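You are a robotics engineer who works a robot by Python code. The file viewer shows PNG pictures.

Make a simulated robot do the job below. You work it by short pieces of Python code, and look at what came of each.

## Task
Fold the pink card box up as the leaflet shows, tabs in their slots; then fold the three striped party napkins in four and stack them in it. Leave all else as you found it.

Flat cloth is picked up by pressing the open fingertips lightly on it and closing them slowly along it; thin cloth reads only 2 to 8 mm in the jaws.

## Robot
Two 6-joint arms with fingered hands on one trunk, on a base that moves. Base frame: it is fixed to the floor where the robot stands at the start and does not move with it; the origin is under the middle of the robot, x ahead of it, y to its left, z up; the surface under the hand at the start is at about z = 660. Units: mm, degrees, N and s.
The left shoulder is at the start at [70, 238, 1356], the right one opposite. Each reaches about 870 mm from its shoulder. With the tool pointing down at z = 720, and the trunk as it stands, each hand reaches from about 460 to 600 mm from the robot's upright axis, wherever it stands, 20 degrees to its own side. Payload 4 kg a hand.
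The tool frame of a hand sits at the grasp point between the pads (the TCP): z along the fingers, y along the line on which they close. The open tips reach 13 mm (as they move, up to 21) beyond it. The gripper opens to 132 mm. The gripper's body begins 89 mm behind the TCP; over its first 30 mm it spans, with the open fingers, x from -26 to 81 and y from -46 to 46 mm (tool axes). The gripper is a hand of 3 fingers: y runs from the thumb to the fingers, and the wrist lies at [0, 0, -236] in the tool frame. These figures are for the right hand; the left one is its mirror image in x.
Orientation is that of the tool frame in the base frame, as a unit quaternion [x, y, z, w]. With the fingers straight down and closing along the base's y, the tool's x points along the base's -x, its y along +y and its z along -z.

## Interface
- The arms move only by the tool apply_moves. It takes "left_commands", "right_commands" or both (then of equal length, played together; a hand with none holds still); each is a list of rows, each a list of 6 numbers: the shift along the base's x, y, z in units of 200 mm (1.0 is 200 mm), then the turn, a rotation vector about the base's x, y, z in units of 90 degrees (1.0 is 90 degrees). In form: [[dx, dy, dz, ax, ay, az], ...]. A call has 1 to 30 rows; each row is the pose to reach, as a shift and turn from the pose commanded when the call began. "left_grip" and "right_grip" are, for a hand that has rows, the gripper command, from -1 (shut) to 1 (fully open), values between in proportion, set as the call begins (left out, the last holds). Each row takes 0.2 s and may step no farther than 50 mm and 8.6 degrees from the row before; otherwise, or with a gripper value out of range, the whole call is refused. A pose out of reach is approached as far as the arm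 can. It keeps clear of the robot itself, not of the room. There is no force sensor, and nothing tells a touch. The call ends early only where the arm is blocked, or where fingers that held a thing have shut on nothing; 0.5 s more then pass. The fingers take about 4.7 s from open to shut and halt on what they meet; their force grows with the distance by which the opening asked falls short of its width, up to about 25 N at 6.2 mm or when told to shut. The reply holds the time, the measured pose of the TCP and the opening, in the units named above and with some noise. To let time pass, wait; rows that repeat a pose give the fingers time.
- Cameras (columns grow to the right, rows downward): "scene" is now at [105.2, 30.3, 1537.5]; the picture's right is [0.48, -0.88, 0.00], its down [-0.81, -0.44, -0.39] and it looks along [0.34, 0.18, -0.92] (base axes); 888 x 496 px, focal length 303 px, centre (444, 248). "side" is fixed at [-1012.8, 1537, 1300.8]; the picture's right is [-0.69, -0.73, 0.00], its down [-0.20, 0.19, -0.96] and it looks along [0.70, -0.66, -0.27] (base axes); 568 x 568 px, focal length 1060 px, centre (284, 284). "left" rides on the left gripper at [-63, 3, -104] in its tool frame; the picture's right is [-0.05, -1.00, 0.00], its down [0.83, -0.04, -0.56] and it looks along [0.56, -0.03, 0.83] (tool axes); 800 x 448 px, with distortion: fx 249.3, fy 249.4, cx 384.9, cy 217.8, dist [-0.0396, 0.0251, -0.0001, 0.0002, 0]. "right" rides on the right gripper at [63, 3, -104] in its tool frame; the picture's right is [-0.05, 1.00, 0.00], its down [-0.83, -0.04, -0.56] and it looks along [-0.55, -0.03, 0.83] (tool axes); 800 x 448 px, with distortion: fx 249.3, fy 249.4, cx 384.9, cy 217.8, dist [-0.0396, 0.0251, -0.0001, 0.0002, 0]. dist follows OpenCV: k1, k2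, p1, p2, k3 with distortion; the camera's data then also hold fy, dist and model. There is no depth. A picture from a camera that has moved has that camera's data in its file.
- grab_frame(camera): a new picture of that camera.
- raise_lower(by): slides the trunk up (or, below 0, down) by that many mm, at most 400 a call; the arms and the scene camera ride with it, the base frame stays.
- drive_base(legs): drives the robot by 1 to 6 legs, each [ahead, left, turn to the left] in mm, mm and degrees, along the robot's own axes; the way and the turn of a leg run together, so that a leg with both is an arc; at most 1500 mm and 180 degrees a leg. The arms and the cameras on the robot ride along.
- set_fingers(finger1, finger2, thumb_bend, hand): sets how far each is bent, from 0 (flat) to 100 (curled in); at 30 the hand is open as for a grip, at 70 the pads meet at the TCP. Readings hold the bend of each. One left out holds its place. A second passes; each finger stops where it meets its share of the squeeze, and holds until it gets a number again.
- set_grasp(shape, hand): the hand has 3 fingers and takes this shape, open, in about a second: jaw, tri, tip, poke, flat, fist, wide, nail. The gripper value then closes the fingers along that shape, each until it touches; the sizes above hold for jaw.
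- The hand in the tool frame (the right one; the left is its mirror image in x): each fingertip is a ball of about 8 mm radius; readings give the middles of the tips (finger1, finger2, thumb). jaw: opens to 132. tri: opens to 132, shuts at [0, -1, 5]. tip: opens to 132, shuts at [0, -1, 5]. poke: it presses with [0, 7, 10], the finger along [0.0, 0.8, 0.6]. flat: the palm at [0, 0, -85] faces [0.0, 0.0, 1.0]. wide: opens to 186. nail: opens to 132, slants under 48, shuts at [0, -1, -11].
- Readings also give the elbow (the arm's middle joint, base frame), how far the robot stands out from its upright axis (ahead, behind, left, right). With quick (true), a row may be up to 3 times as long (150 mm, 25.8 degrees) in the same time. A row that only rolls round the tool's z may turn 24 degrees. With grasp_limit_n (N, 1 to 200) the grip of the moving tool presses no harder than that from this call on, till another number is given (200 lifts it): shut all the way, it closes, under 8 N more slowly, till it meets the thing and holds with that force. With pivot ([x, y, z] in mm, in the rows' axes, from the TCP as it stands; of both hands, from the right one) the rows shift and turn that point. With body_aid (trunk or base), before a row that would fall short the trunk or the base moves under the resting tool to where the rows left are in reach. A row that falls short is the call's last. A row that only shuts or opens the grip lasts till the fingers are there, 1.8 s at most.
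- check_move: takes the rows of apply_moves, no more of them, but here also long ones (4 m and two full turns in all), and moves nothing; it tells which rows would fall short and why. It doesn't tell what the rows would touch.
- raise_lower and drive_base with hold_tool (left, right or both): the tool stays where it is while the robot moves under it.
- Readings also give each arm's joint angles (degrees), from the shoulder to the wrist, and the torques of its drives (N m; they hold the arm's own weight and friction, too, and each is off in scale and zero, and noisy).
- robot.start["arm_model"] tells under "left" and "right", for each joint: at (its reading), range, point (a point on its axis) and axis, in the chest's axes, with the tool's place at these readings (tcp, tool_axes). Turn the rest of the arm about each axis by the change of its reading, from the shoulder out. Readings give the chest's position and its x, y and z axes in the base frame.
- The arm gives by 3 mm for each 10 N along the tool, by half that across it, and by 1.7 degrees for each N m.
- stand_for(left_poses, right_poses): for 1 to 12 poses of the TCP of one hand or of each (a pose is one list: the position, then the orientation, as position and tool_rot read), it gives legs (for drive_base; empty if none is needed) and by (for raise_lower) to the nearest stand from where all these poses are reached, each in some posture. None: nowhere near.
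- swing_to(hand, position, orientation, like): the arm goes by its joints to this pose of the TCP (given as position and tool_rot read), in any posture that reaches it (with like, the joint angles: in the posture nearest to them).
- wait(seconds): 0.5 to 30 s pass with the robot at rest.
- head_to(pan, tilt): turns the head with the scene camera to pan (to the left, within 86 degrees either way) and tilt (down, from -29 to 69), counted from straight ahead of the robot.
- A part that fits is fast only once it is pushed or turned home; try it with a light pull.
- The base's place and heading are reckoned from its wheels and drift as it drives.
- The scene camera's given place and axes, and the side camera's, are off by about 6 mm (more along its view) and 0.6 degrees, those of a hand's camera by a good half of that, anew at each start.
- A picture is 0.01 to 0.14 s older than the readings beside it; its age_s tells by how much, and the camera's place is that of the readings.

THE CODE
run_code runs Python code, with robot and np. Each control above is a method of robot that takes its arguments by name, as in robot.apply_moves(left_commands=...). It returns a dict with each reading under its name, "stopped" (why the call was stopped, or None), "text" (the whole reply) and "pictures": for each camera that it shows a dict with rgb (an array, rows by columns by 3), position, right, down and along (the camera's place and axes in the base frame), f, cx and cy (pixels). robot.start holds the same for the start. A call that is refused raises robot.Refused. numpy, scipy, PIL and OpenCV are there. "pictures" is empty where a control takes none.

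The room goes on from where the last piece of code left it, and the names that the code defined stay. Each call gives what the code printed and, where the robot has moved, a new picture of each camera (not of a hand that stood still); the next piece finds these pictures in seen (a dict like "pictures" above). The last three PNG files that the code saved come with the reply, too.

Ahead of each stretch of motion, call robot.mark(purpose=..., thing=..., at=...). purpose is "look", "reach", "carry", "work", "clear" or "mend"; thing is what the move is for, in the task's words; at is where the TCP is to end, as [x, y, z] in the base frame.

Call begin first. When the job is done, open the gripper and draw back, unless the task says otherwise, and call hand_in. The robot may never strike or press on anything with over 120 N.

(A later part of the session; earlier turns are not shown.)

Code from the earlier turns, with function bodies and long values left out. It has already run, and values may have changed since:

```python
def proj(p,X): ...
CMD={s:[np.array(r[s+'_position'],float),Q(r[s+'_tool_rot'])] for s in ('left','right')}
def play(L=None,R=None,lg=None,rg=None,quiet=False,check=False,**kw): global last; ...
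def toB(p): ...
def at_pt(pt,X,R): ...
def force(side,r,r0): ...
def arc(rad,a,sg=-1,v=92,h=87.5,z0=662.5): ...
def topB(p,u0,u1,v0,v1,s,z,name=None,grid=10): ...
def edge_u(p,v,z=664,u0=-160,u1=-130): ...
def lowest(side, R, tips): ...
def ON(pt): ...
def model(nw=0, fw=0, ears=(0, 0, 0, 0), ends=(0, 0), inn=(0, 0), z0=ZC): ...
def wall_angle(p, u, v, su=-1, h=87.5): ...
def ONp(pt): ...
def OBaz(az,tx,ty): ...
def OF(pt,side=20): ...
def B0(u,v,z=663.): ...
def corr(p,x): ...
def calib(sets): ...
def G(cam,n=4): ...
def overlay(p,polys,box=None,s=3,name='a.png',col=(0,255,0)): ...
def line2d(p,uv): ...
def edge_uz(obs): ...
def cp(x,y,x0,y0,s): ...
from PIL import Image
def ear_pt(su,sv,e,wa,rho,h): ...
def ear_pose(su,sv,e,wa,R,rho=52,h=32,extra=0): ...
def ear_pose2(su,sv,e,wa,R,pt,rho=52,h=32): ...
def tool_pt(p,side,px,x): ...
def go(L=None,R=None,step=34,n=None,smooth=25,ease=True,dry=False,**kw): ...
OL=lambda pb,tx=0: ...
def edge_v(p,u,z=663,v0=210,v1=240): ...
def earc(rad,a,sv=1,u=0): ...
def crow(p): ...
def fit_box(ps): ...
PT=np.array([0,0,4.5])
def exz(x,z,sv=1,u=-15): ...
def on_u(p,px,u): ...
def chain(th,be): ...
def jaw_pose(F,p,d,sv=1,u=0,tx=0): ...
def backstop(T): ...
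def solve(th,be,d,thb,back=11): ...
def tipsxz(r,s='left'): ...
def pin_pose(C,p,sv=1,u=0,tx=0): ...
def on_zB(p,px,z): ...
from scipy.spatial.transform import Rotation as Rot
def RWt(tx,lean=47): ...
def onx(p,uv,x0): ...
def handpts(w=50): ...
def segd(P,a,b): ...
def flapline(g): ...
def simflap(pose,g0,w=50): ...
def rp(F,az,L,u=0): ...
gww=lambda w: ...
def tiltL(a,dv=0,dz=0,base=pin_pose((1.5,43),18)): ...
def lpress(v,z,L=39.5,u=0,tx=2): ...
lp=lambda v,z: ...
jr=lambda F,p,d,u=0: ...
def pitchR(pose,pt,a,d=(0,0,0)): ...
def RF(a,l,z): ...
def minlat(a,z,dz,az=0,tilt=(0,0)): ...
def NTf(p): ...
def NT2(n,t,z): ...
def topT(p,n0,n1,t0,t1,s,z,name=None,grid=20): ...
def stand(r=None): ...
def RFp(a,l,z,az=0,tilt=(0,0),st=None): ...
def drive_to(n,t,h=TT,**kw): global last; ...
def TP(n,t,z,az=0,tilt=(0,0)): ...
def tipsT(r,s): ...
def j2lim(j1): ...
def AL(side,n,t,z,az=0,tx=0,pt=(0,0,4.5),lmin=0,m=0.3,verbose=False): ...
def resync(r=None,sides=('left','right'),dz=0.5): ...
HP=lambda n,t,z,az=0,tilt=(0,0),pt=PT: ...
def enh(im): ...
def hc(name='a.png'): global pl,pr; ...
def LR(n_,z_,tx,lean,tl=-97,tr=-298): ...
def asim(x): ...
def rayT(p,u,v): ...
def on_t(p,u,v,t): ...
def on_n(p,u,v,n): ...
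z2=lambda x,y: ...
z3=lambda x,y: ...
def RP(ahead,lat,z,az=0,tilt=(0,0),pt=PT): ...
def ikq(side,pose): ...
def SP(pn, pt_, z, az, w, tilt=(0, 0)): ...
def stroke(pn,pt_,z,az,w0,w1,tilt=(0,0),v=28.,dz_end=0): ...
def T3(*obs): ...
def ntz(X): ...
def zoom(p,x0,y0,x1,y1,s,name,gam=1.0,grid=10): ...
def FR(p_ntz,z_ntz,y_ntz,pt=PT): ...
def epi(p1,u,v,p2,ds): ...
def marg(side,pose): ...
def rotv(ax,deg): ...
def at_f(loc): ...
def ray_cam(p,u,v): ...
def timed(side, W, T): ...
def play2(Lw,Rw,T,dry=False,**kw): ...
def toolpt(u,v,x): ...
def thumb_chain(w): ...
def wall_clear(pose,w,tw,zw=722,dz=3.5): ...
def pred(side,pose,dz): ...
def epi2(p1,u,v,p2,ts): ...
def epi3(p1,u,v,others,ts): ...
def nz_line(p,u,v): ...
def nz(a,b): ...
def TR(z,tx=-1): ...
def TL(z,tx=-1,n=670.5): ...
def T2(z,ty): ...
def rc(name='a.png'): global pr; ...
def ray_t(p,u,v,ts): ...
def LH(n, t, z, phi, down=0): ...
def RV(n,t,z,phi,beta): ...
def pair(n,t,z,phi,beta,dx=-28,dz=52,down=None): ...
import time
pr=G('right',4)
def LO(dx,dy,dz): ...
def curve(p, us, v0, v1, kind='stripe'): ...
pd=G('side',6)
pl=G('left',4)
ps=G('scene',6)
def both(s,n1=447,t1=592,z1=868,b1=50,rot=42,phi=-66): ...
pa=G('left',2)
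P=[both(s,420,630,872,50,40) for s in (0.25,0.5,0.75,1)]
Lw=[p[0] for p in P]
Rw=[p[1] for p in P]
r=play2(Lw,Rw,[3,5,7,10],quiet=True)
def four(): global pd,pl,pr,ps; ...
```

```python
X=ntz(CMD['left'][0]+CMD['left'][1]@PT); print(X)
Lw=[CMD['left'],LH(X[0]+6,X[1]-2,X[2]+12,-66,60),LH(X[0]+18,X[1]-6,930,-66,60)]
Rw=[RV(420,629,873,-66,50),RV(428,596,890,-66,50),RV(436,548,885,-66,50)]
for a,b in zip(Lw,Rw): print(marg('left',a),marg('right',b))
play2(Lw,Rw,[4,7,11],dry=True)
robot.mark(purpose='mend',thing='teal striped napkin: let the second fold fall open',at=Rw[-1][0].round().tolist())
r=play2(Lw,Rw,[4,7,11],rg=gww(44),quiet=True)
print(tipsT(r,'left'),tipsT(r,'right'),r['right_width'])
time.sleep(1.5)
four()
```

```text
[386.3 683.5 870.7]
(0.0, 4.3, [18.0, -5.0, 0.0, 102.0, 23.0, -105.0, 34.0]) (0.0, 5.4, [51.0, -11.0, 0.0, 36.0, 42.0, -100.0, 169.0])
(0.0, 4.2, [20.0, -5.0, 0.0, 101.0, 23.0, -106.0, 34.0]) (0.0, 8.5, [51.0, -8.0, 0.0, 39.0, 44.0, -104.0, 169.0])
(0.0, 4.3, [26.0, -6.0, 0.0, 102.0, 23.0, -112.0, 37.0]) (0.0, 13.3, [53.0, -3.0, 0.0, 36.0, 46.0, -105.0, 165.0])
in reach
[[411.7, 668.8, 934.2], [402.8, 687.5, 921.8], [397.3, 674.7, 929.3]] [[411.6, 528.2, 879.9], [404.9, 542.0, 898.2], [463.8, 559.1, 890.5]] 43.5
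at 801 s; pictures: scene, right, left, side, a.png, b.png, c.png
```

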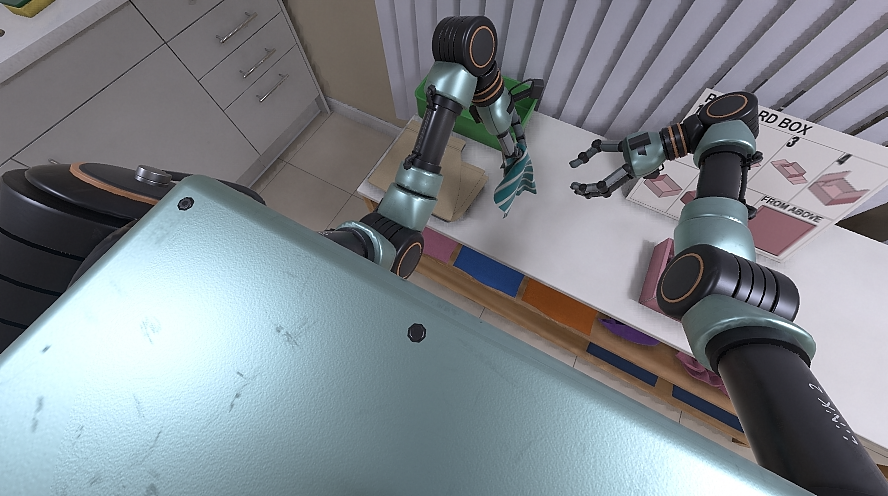

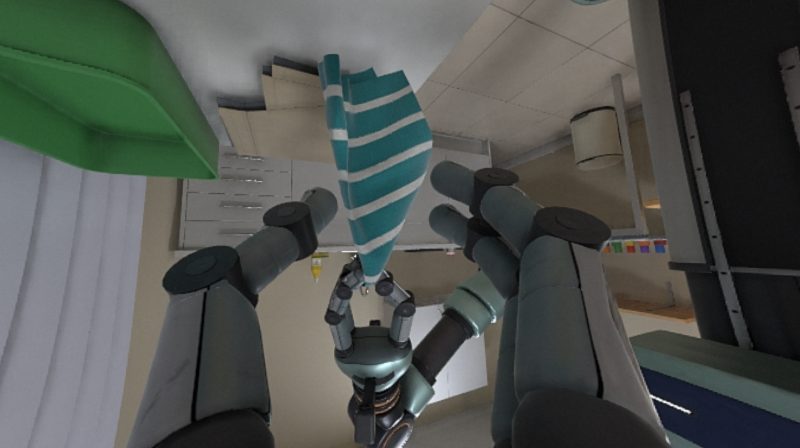

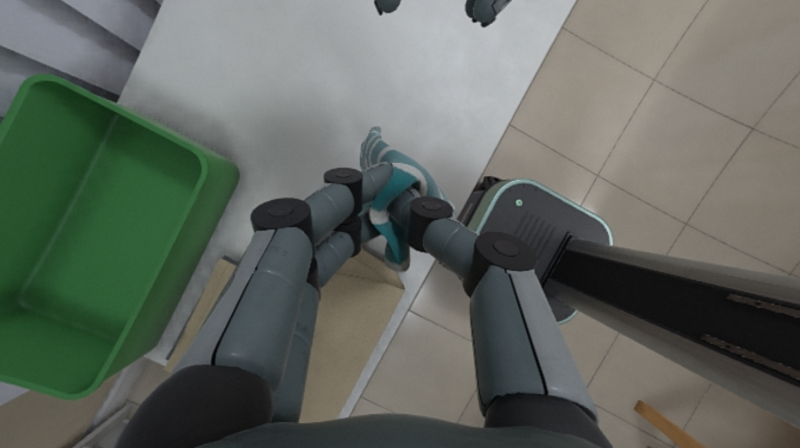

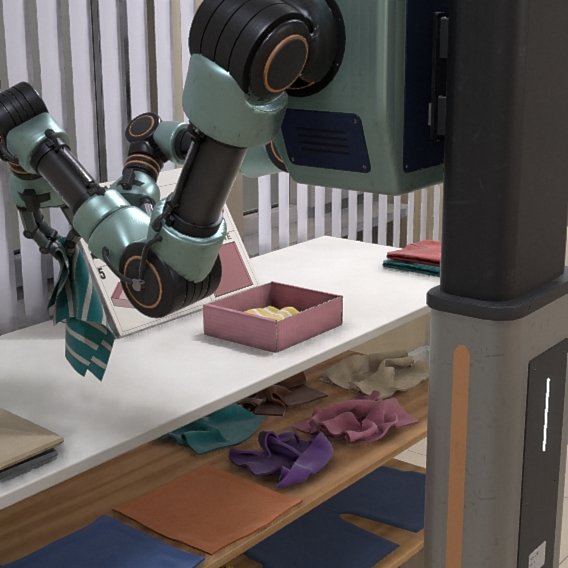

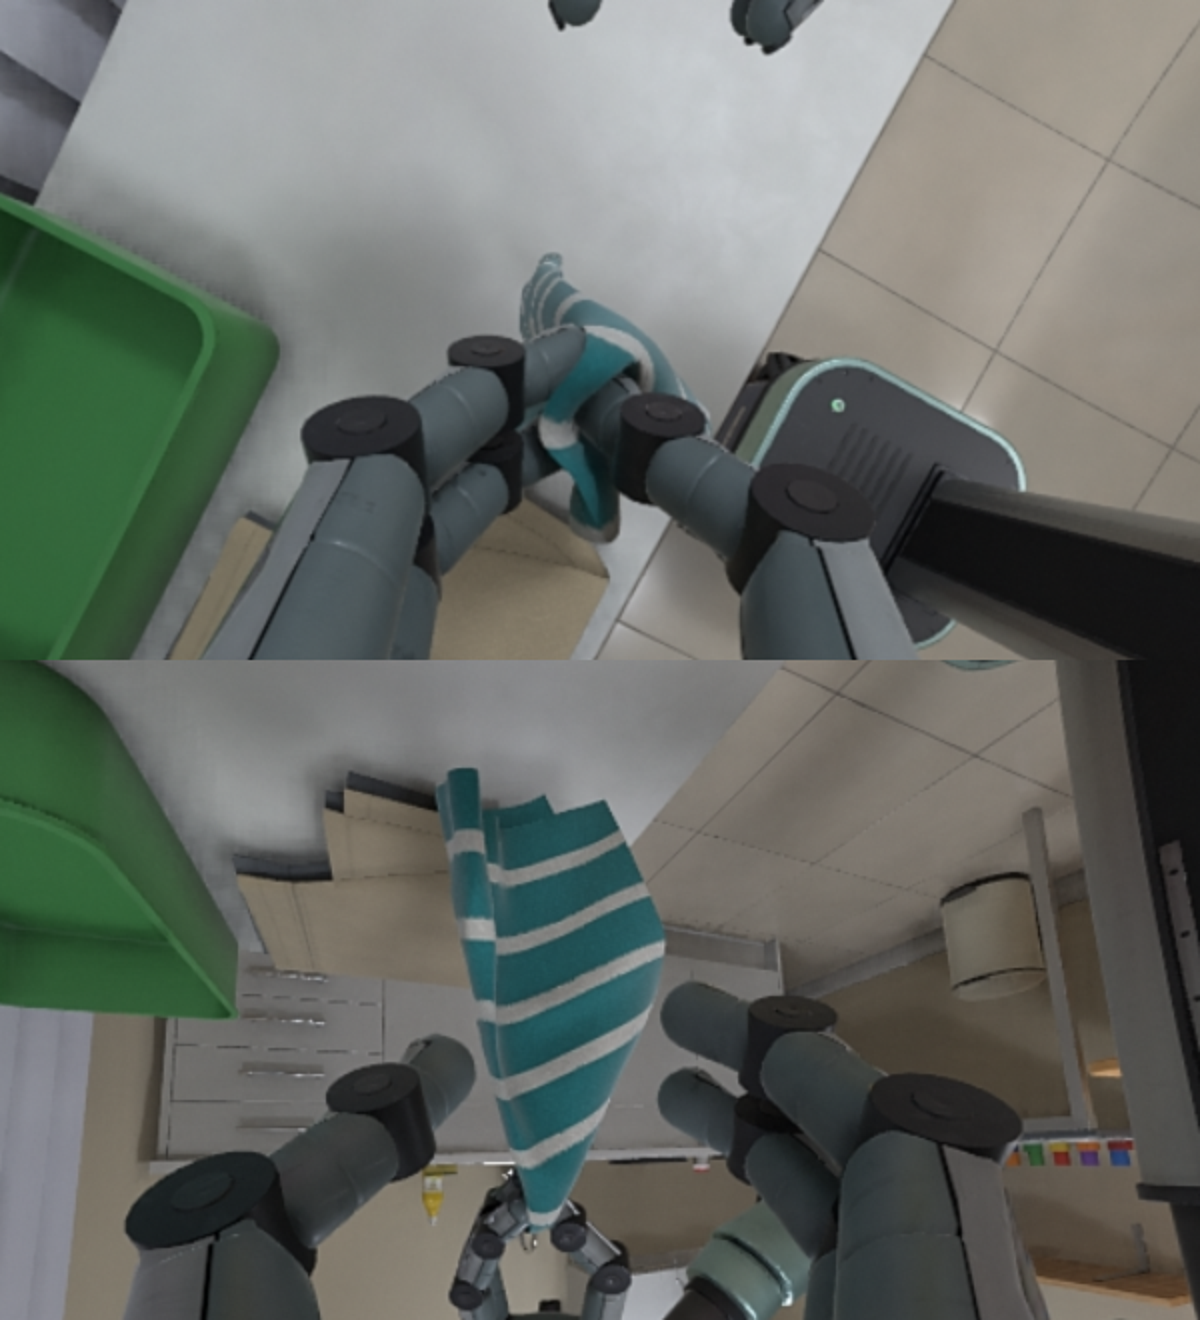

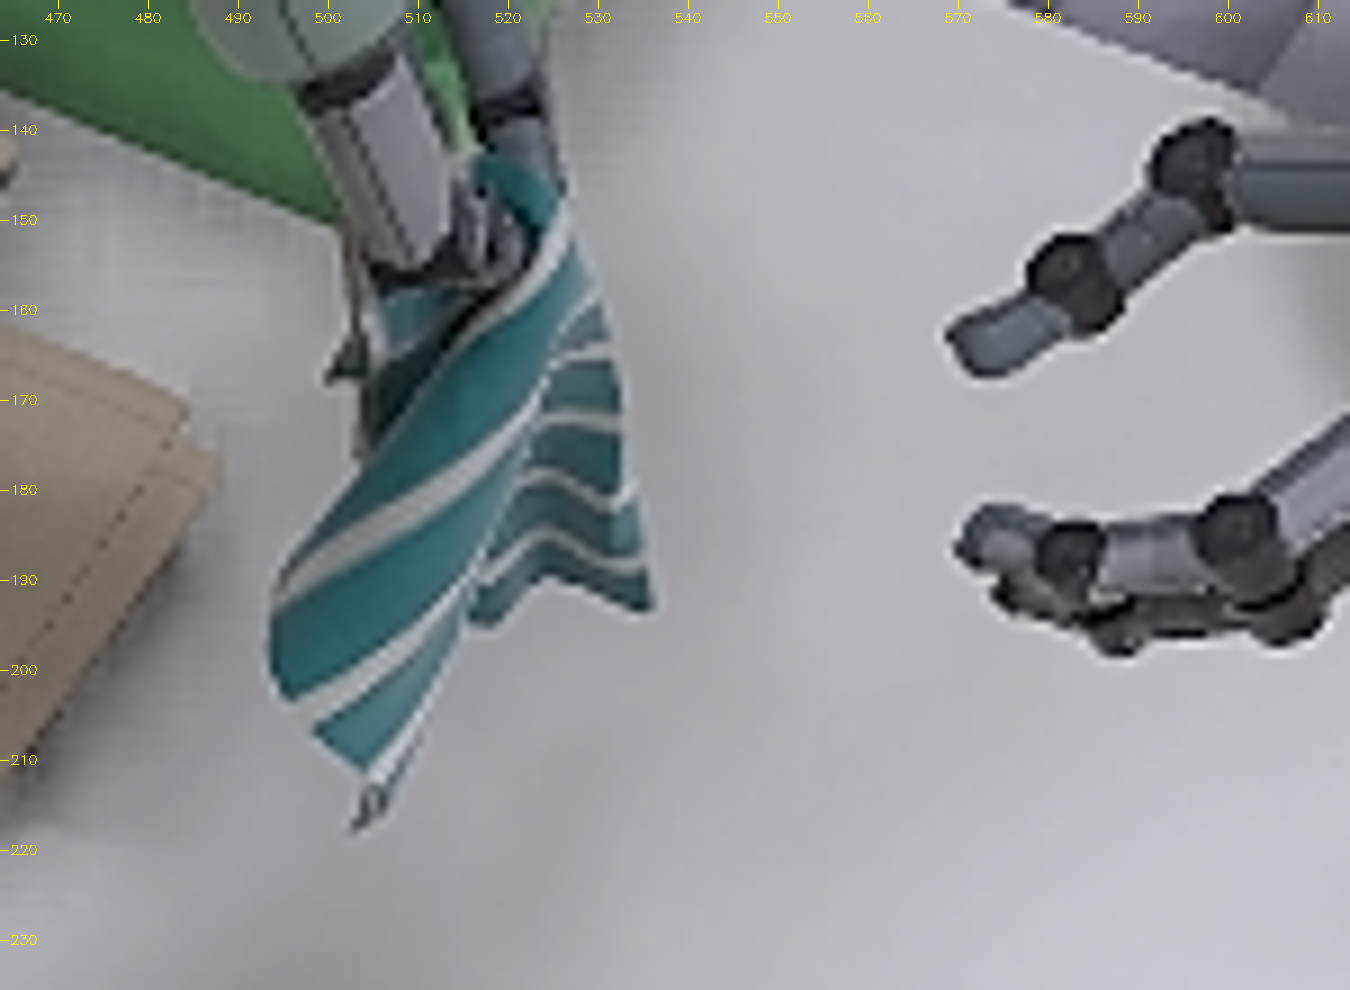

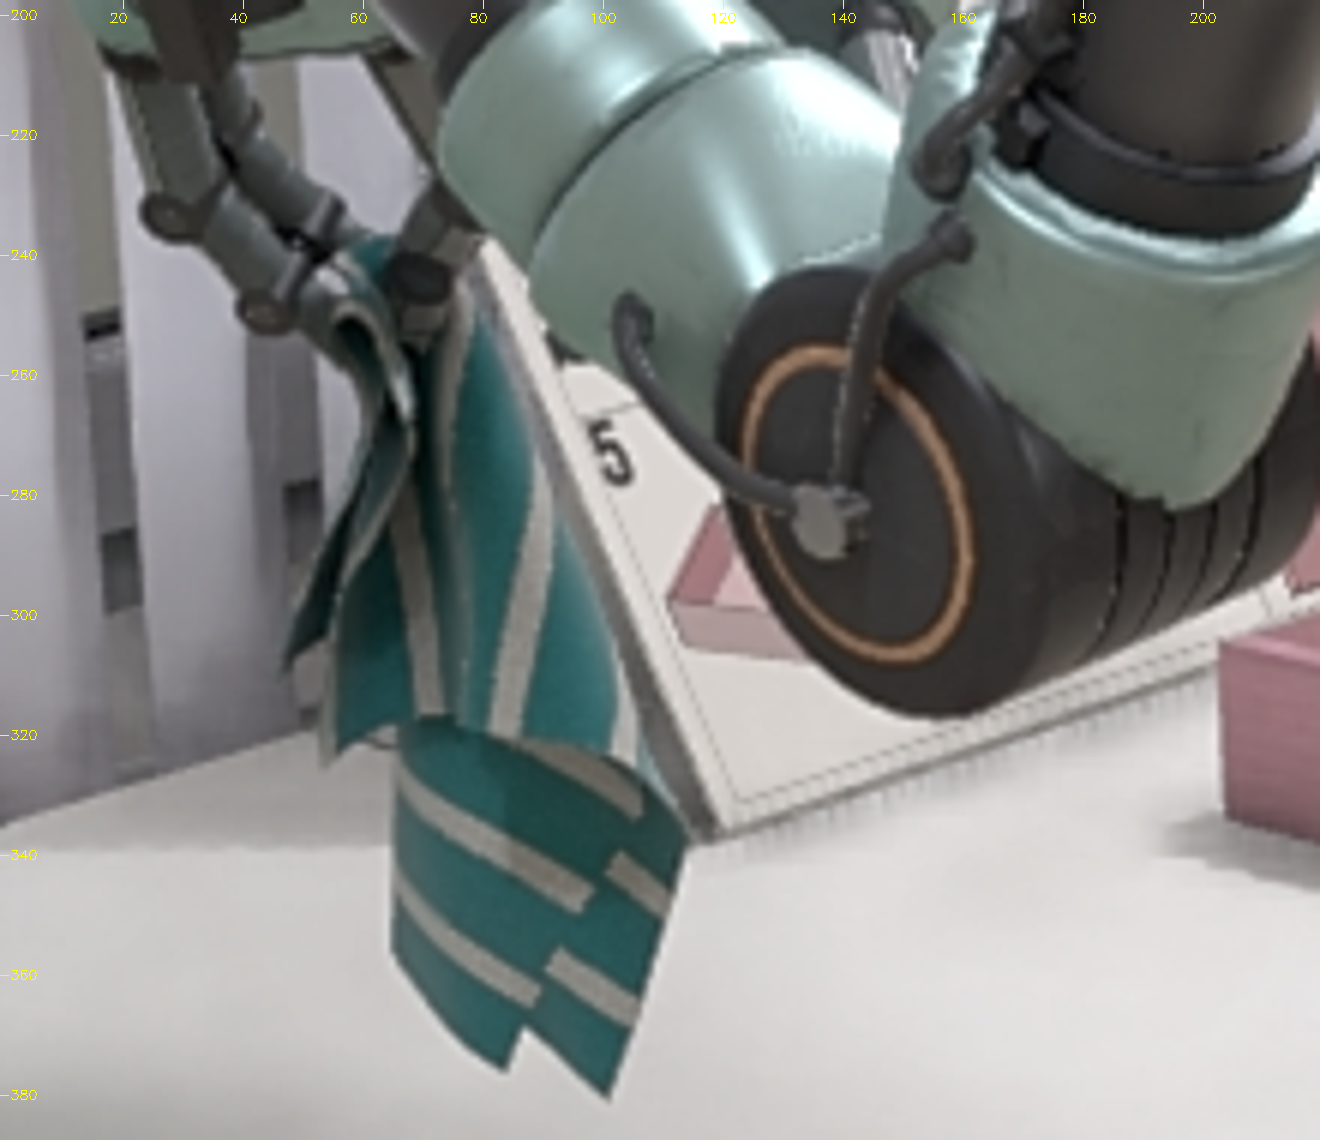

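```python
pr=G('right',6); ps=G('scene',8); pl=G('left',5); pd=G('side',6)
zoom(pr,300,40,450,200,7,'a.png',grid=10,gam=0.6)
zoom(ps,490,140,550,222,14,'b.png',grid=5,gam=0.8)
zoom(pl,340,115,450,190,10,'c.png',grid=10,gam=0.7)
for nm,a,b in (('end',(331.5,55),(535.5,193)),('+3',(333,90),(534.5,188.5)),('+2',(340,135),(533,180.5)),('+1',(343,174),(532.3,172))):
    X,e=T3((pr,*a),(ps,*b)); print(nm,ntz(X).round(),e)
for nm,a,b in (('outer corner',(402.5,70),(100.8,381)),('inner corner',(372.5,68),(84,376))):
    X,e=T3((pr,*a),(pd,*b)); print(nm,ntz(X).round(),e)
for nm,a,b in (('outer- corner',(503,177),(53.5,326)),('inner- corner',(499.5,168),(47,309))):
    X,e=T3((ps,*a),(pd,*b)); print(nm,ntz(X).round(),e)
```

```text
end [452. 608. 762.] [array([-0.4,  0.4]), array([0. , 0.2])]
+3 [448. 616. 784.] [array([ 1.2, -0.9]), array([-0. , -0.5])]
+2 [442. 627. 817.] [array([0., 0.]), array([-0.,  0.])]
+1 [438. 636. 848.] [array([-0.5,  0.5]), array([-0. ,  0.3])]
outer corner [368. 650. 721.] [array([-1. ,  0.6]), array([0.8, 0.2])]
inner corner [401. 655. 724.] [array([-0.7,  0.5]), array([0.6, 0.2])]
outer- corner [419. 695. 812.] [array([0. , 0.4]), array([-0.6, -0.3])]
inner- corner [415. 708. 842.] [array([0.1, 0.5]), array([-0.7, -0.4])]
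at 801 s; pictures: a.png, b.png, c.png
```

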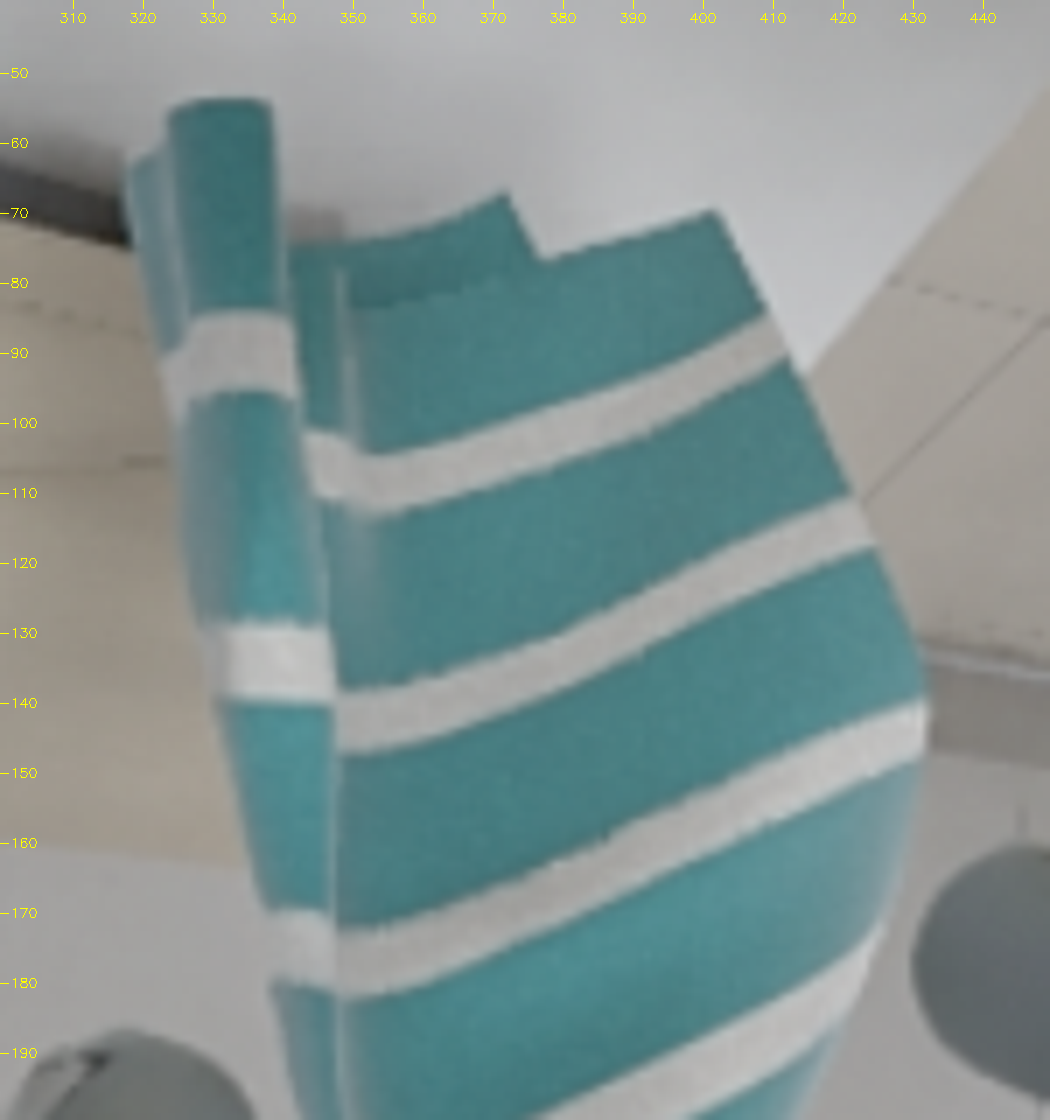

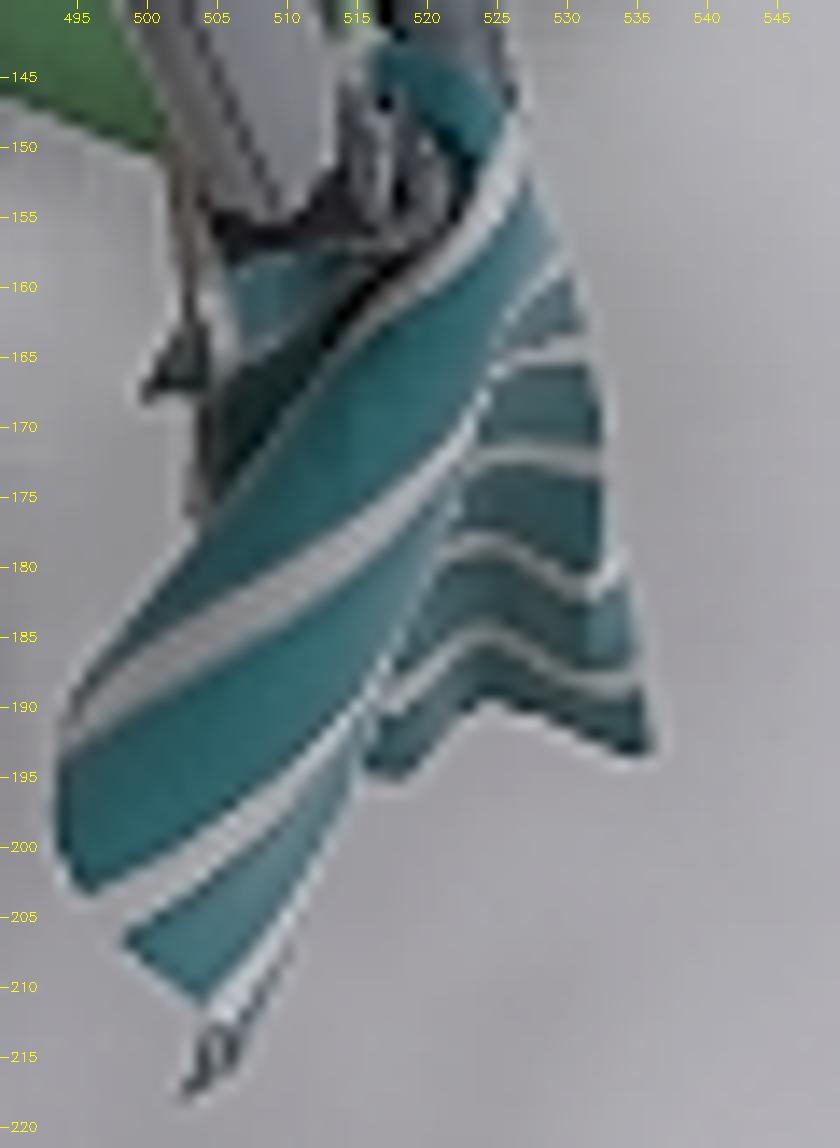

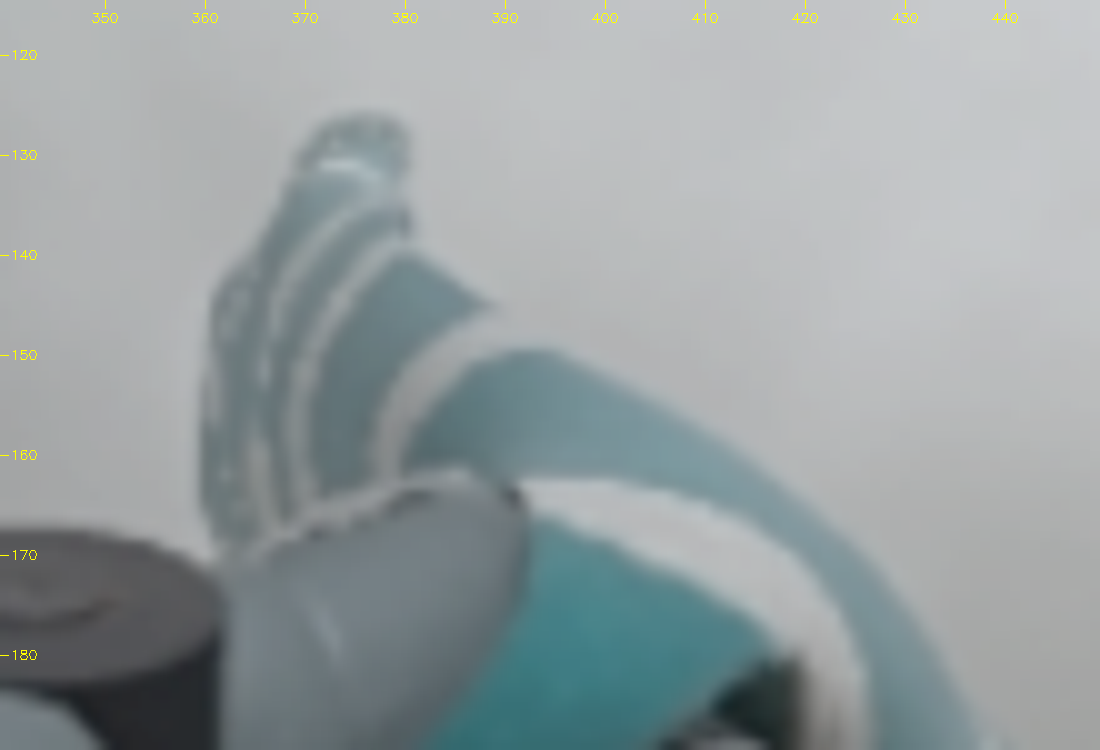

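```python
def LD(n,t,z,phi,down,roll=180):
    P,R=LH(n,t,z,phi,down); return at_pt(PT,NT2(n,t,z),R@Rot.from_euler('z',roll,degrees=True).as_matrix())
def pair2(n,t,z,phi,down,beta):
    Lq=LD(n,t,z,phi,down); X=ntz(Lq[0]+Lq[1]@(PT+[19,0,44])); return Lq,RV(*X,phi,beta),X
res=[]
for phi in (-68,-60,-52):
  for down in (32,42):
    for n in (410,440,470):
      for t in (580,610,640):
        Lq,Rq,X=pair2(n,t,925,phi,down,down)
        a=marg('left',Lq); b=marg('right',Rq)
        if a[0]<0.5 and b[0]<0.5 and b[2][6]>0:
            res.append((min(a[1],b[1],(171-b[2][6]),115+b[2][5],115+a[2][5],171-abs(a[2][6])),phi,down,n,t,a,b))
res.sort(reverse=True)
for x in res[:8]: print(x)
X=ntz(CMD['left'][0]+CMD['left'][1]@PT); print(X)
for ro in (-60,60): print(ro,marg('left',LD(*X,-66,60,ro)))
```

```text
(3.9, -60, 42, 410, 640, (0.0, 3.9, [16.0, -5.0, 0.0, 106.0, 35.0, -93.0, -139.0]), (0.0, 5.3, [56.0, -11.0, 0.0, 37.0, 34.0, -107.0, 167.0]))
(3.4, -60, 32, 440, 640, (0.0, 8.8, [16.0, -0.0, 0.0, 99.0, 48.0, -81.0, -143.0]), (0.0, 3.4, [66.0, -14.0, 0.0, 25.0, 25.0, -100.0, 166.0]))
(3.1, -60, 32, 440, 610, (0.0, 3.1, [16.0, -6.0, 0.0, 99.0, 42.0, -81.0, -144.0]), (0.0, 5.9, [62.0, -11.0, 0.0, 32.0, 26.0, -105.0, 165.0]))
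(2.0, -60, 32, 410, 610, (0.0, 2.1, [11.0, -7.0, 0.0, 106.0, 42.0, -83.0, -143.0]), (0.0, 4.5, [52.0, -12.0, 0.0, 52.0, 24.0, -113.0, 169.0]))
(2.0, -68, 32, 470, 640, (0.0, 12.2, [26.0, 2.0, 0.0, 85.0, 54.0, -84.0, -151.0]), (0.2, 4.8, [73.0, -12.0, 0.0, 11.0, 28.0, -90.0, 169.0]))
(2.0, -68, 32, 470, 580, (0.0, 3.2, [26.0, -7.0, 0.0, 84.0, 45.0, -83.0, -151.0]), (0.0, 9.9, [63.0, -7.0, 0.0, 31.0, 28.0, -102.0, 169.0]))
(1.7, -52, 32, 410, 640, (0.0, 4.7, [7.0, -4.0, 0.0, 111.0, 40.0, -79.0, -137.0]), (0.0, 1.7, [62.0, -15.0, 0.0, 32.0, 23.0, -107.0, 161.0]))
(1.0, -60, 32, 410, 640, (0.0, 8.6, [11.0, -0.0, 0.0, 106.0, 48.0, -82.0, -142.0]), (0.0, 1.6, [53.0, -15.0, 0.0, 48.0, 23.0, -111.0, 170.0]))
[404.3 677.5 930. ]
-60 (0.0, 4.3, [26.0, -6.0, 0.0, 102.0, 23.0, -112.0, 97.0])
60 (0.0, 4.3, [26.0, -6.0, 0.0, 102.0, 23.0, -112.0, -23.0])
at 801 s; pictures: none, as the robot has not moved
```

```python
Lw=[LD(409,673,932,-65,57,85),LD(425,634,932,-61,36,180)]
Rw=[RV(455,535,925,-62,48),RV(462,545,960,-58,44)]
for a,b in zip(Lw,Rw): print(marg('left',a),marg('right',b))
T=[11,24]
play2(Lw,Rw,T,dry=True)
print([ (marg('left',a)[1],marg('right',b)[0]) for a,b in list(zip(timed('left',Lw,T),timed('right',Rw,T)))[::3]])
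```

```text
(0.0, 5.0, [25.0, -5.0, 0.0, 102.0, 26.0, -109.0, -46.0]) (0.0, 13.9, [66.0, -3.0, 0.0, 20.0, 43.0, -105.0, 159.0])
(0.0, 6.2, [16.0, -3.0, 0.0, 103.0, 42.0, -87.0, -141.0]) (1.0, 11.7, [75.0, -5.0, 0.0, 11.0, 38.0, -104.0, 157.0])
in reach
[(4.3, 0.0), (4.3, 0.0), (4.5, 0.0), (4.9, 0.0), (4.4, 0.0), (4.2, 0.0), (4.6, 0.0), (5.6, 0.5)]
at 801 s; pictures: scene, side
```

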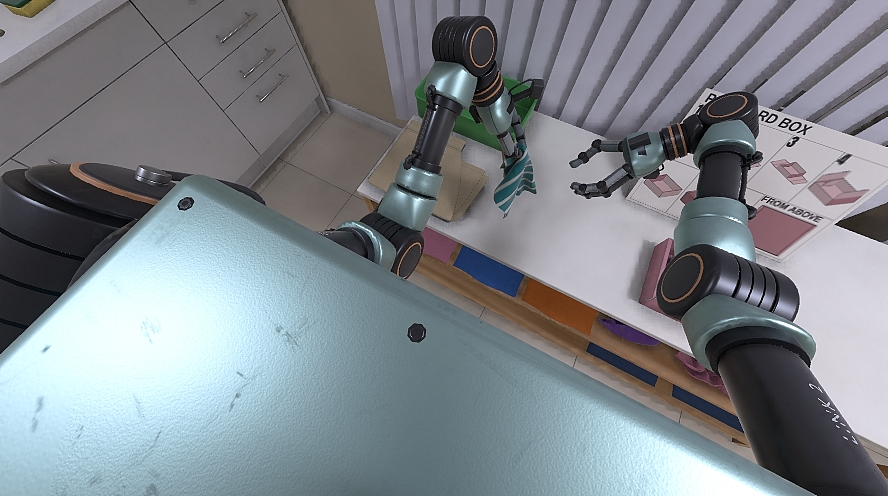

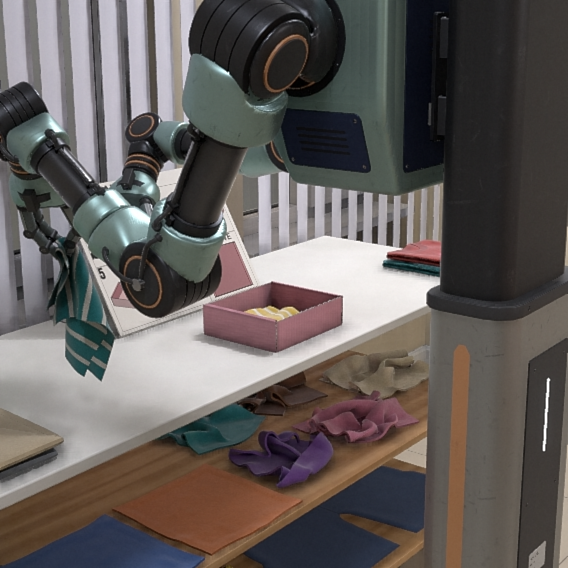

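```python
Rw=[RV(443,540,918,-63,47),RV(452,545,950,-59,42)]
print([marg('right',b) for b in Rw])
play2(Lw,Rw,T,dry=True)
robot.mark(purpose='mend',thing='teal striped napkin: turn its short edge to the right hand',at=Lw[-1][0].round().tolist())
r=play2(Lw,Rw,T,quiet=True)
print(tipsT(r,'left'),tipsT(r,'right'),r['right_width'])
time.sleep(1.5)
four()
```

```text
[(0.0, 13.0, [57.0, -4.0, 0.0, 37.0, 43.0, -109.0, 166.0]), (0.0, 10.8, [62.0, -6.0, 0.0, 34.0, 38.0, -112.0, 165.0])]
in reach
[[420.5, 637.6, 920.6], [427.0, 625.6, 940.1], [430.9, 636.9, 930.9]] [[431.3, 521.9, 946.4], [421.8, 536.7, 962.6], [478.5, 560.3, 956.0]] 43.5
at 808 s; pictures: scene, right, left, side, a.png, b.png, c.png
```

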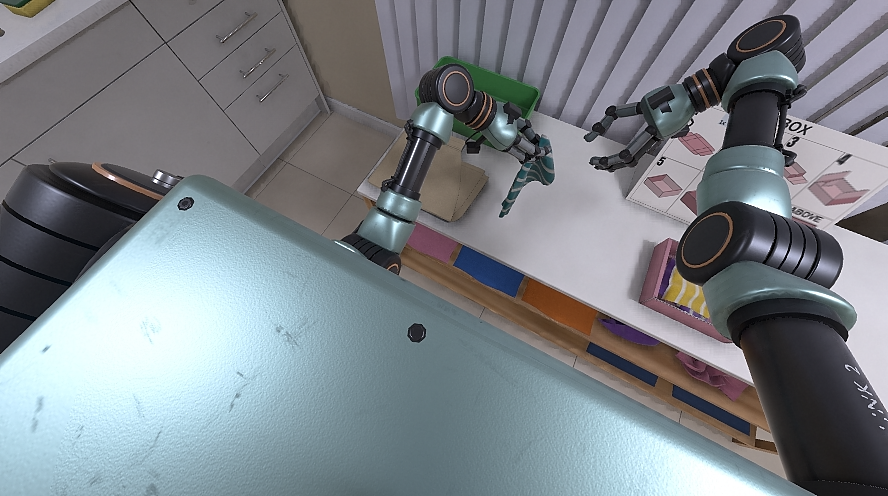

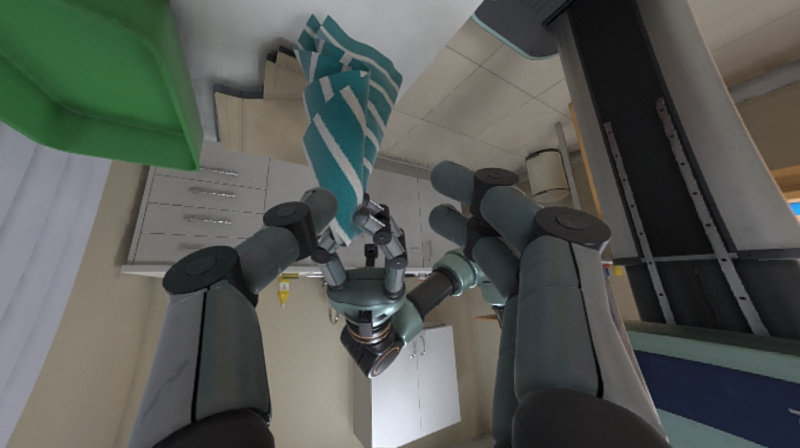

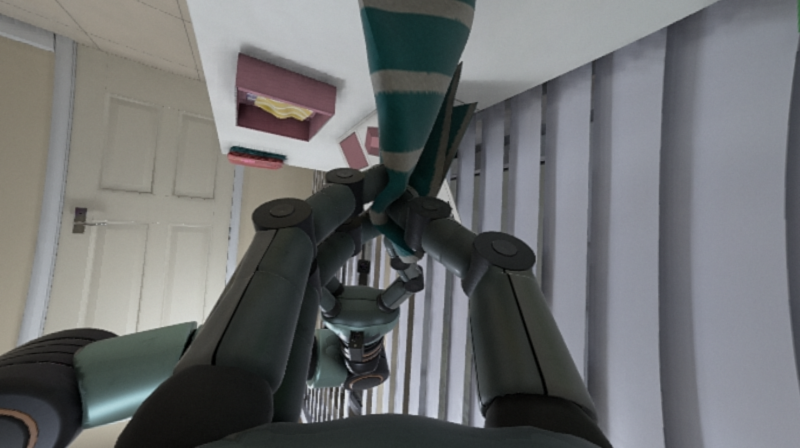

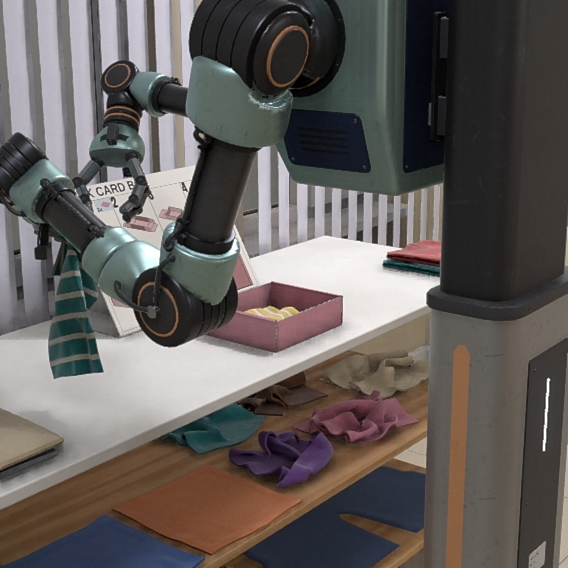

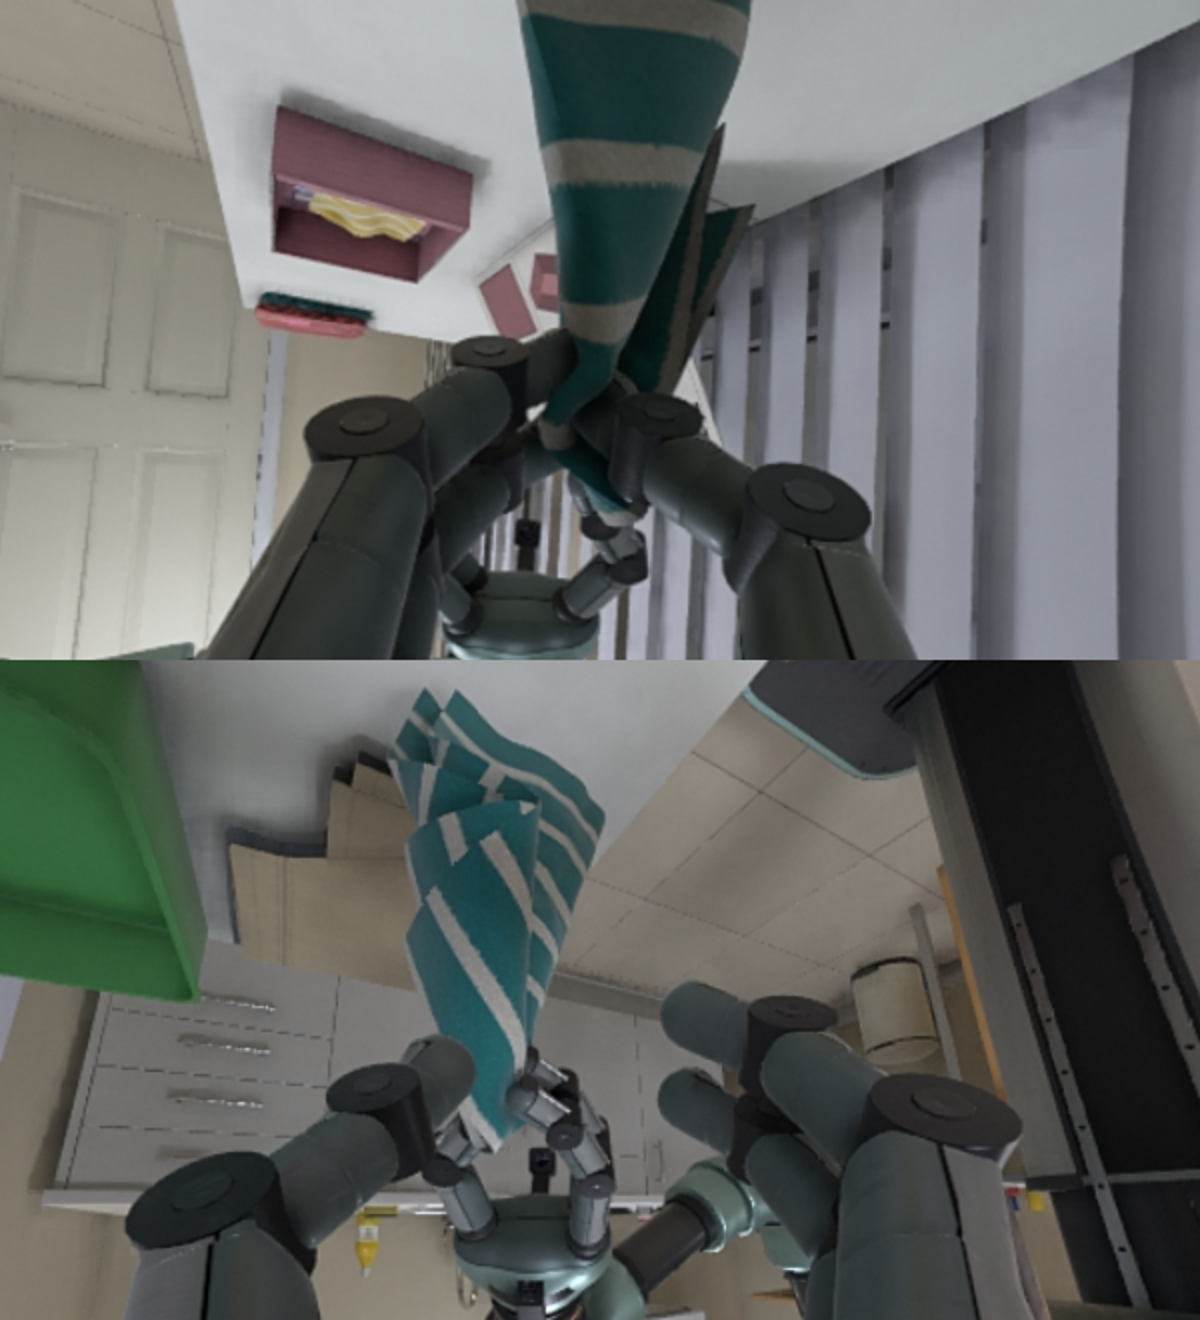

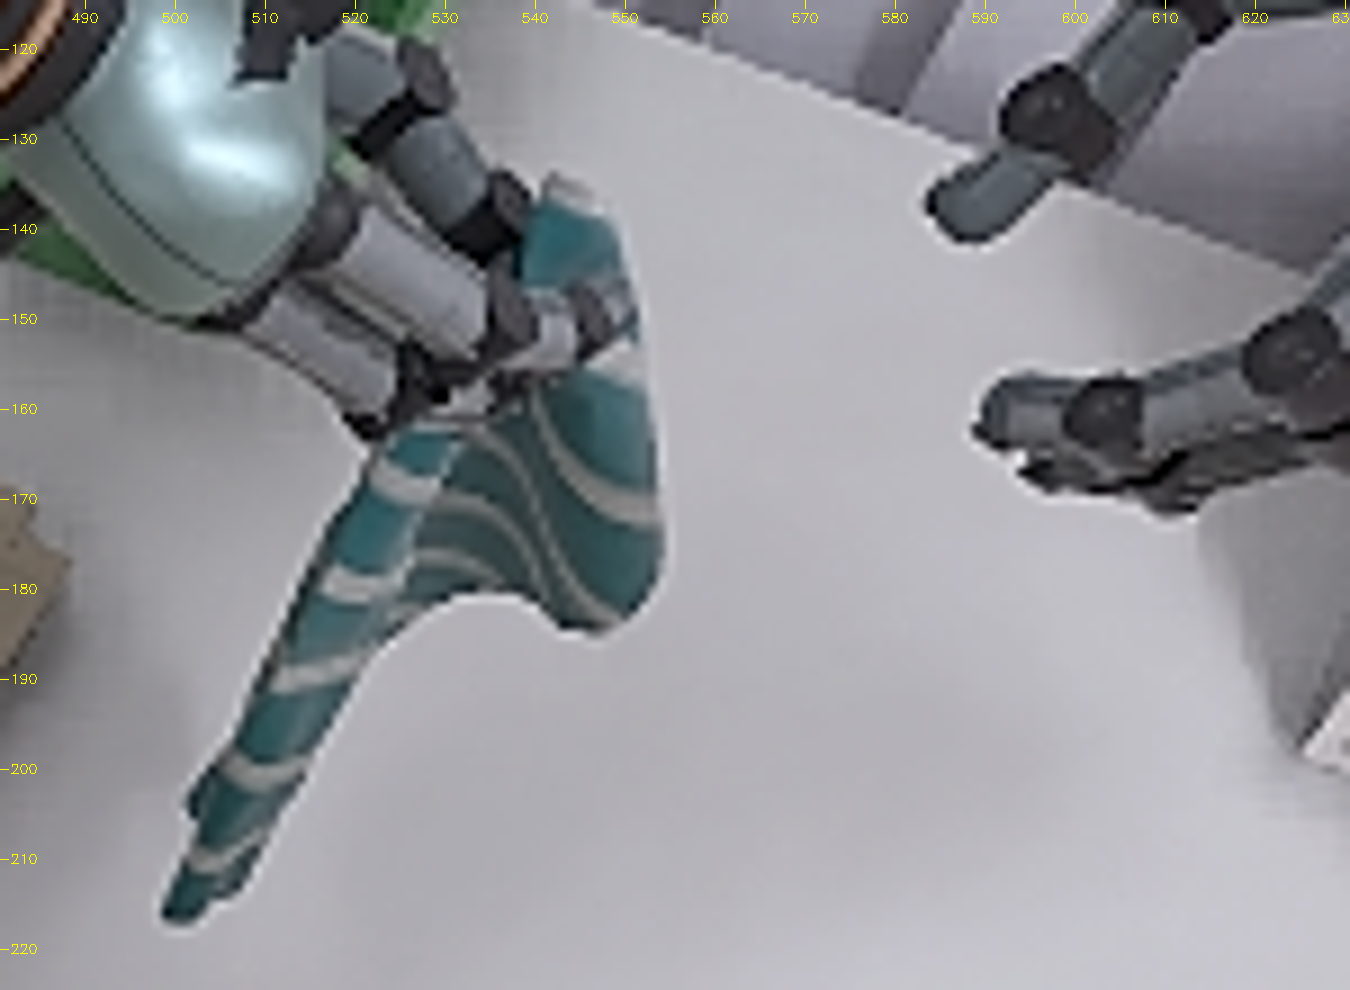

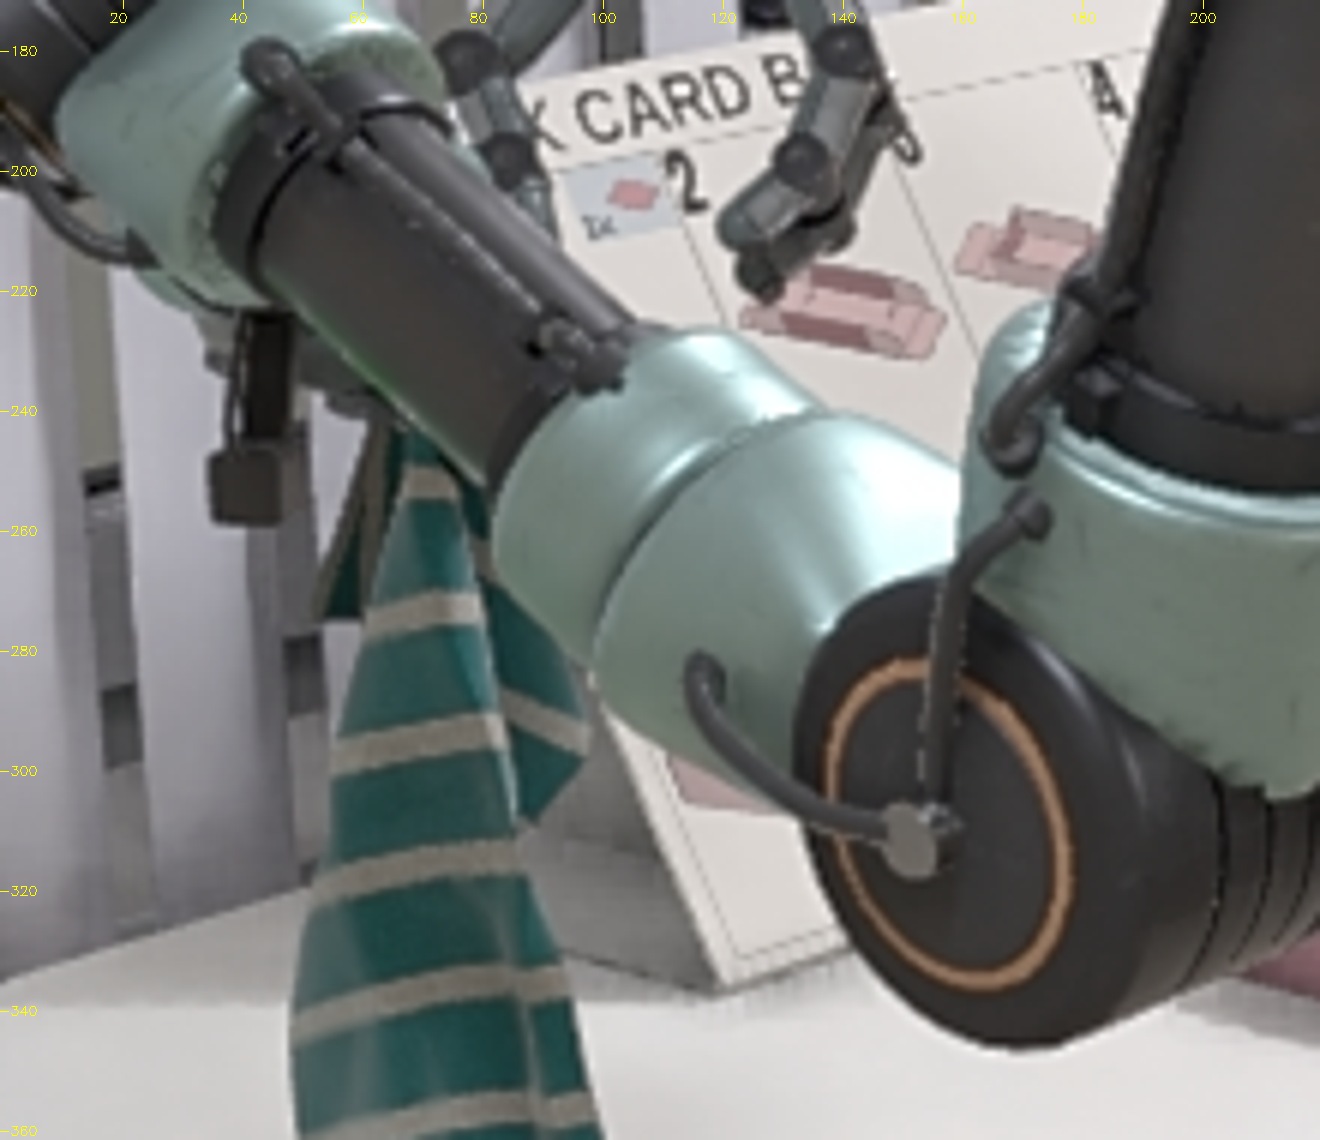

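```python
pr=G('right',6); ps=G('scene',8); pl=G('left',5); pd=G('side',6)
zoom(pr,280,0,420,260,5,'a.png',grid=10,gam=0.6)
zoom(pl,350,40,500,280,5,'b.png',grid=10,gam=0.5)
zoom(pd,30,225,120,390,7,'c.png',grid=10,gam=0.7);
```

```text
at 808 s; pictures: a.png, b.png, c.png
```

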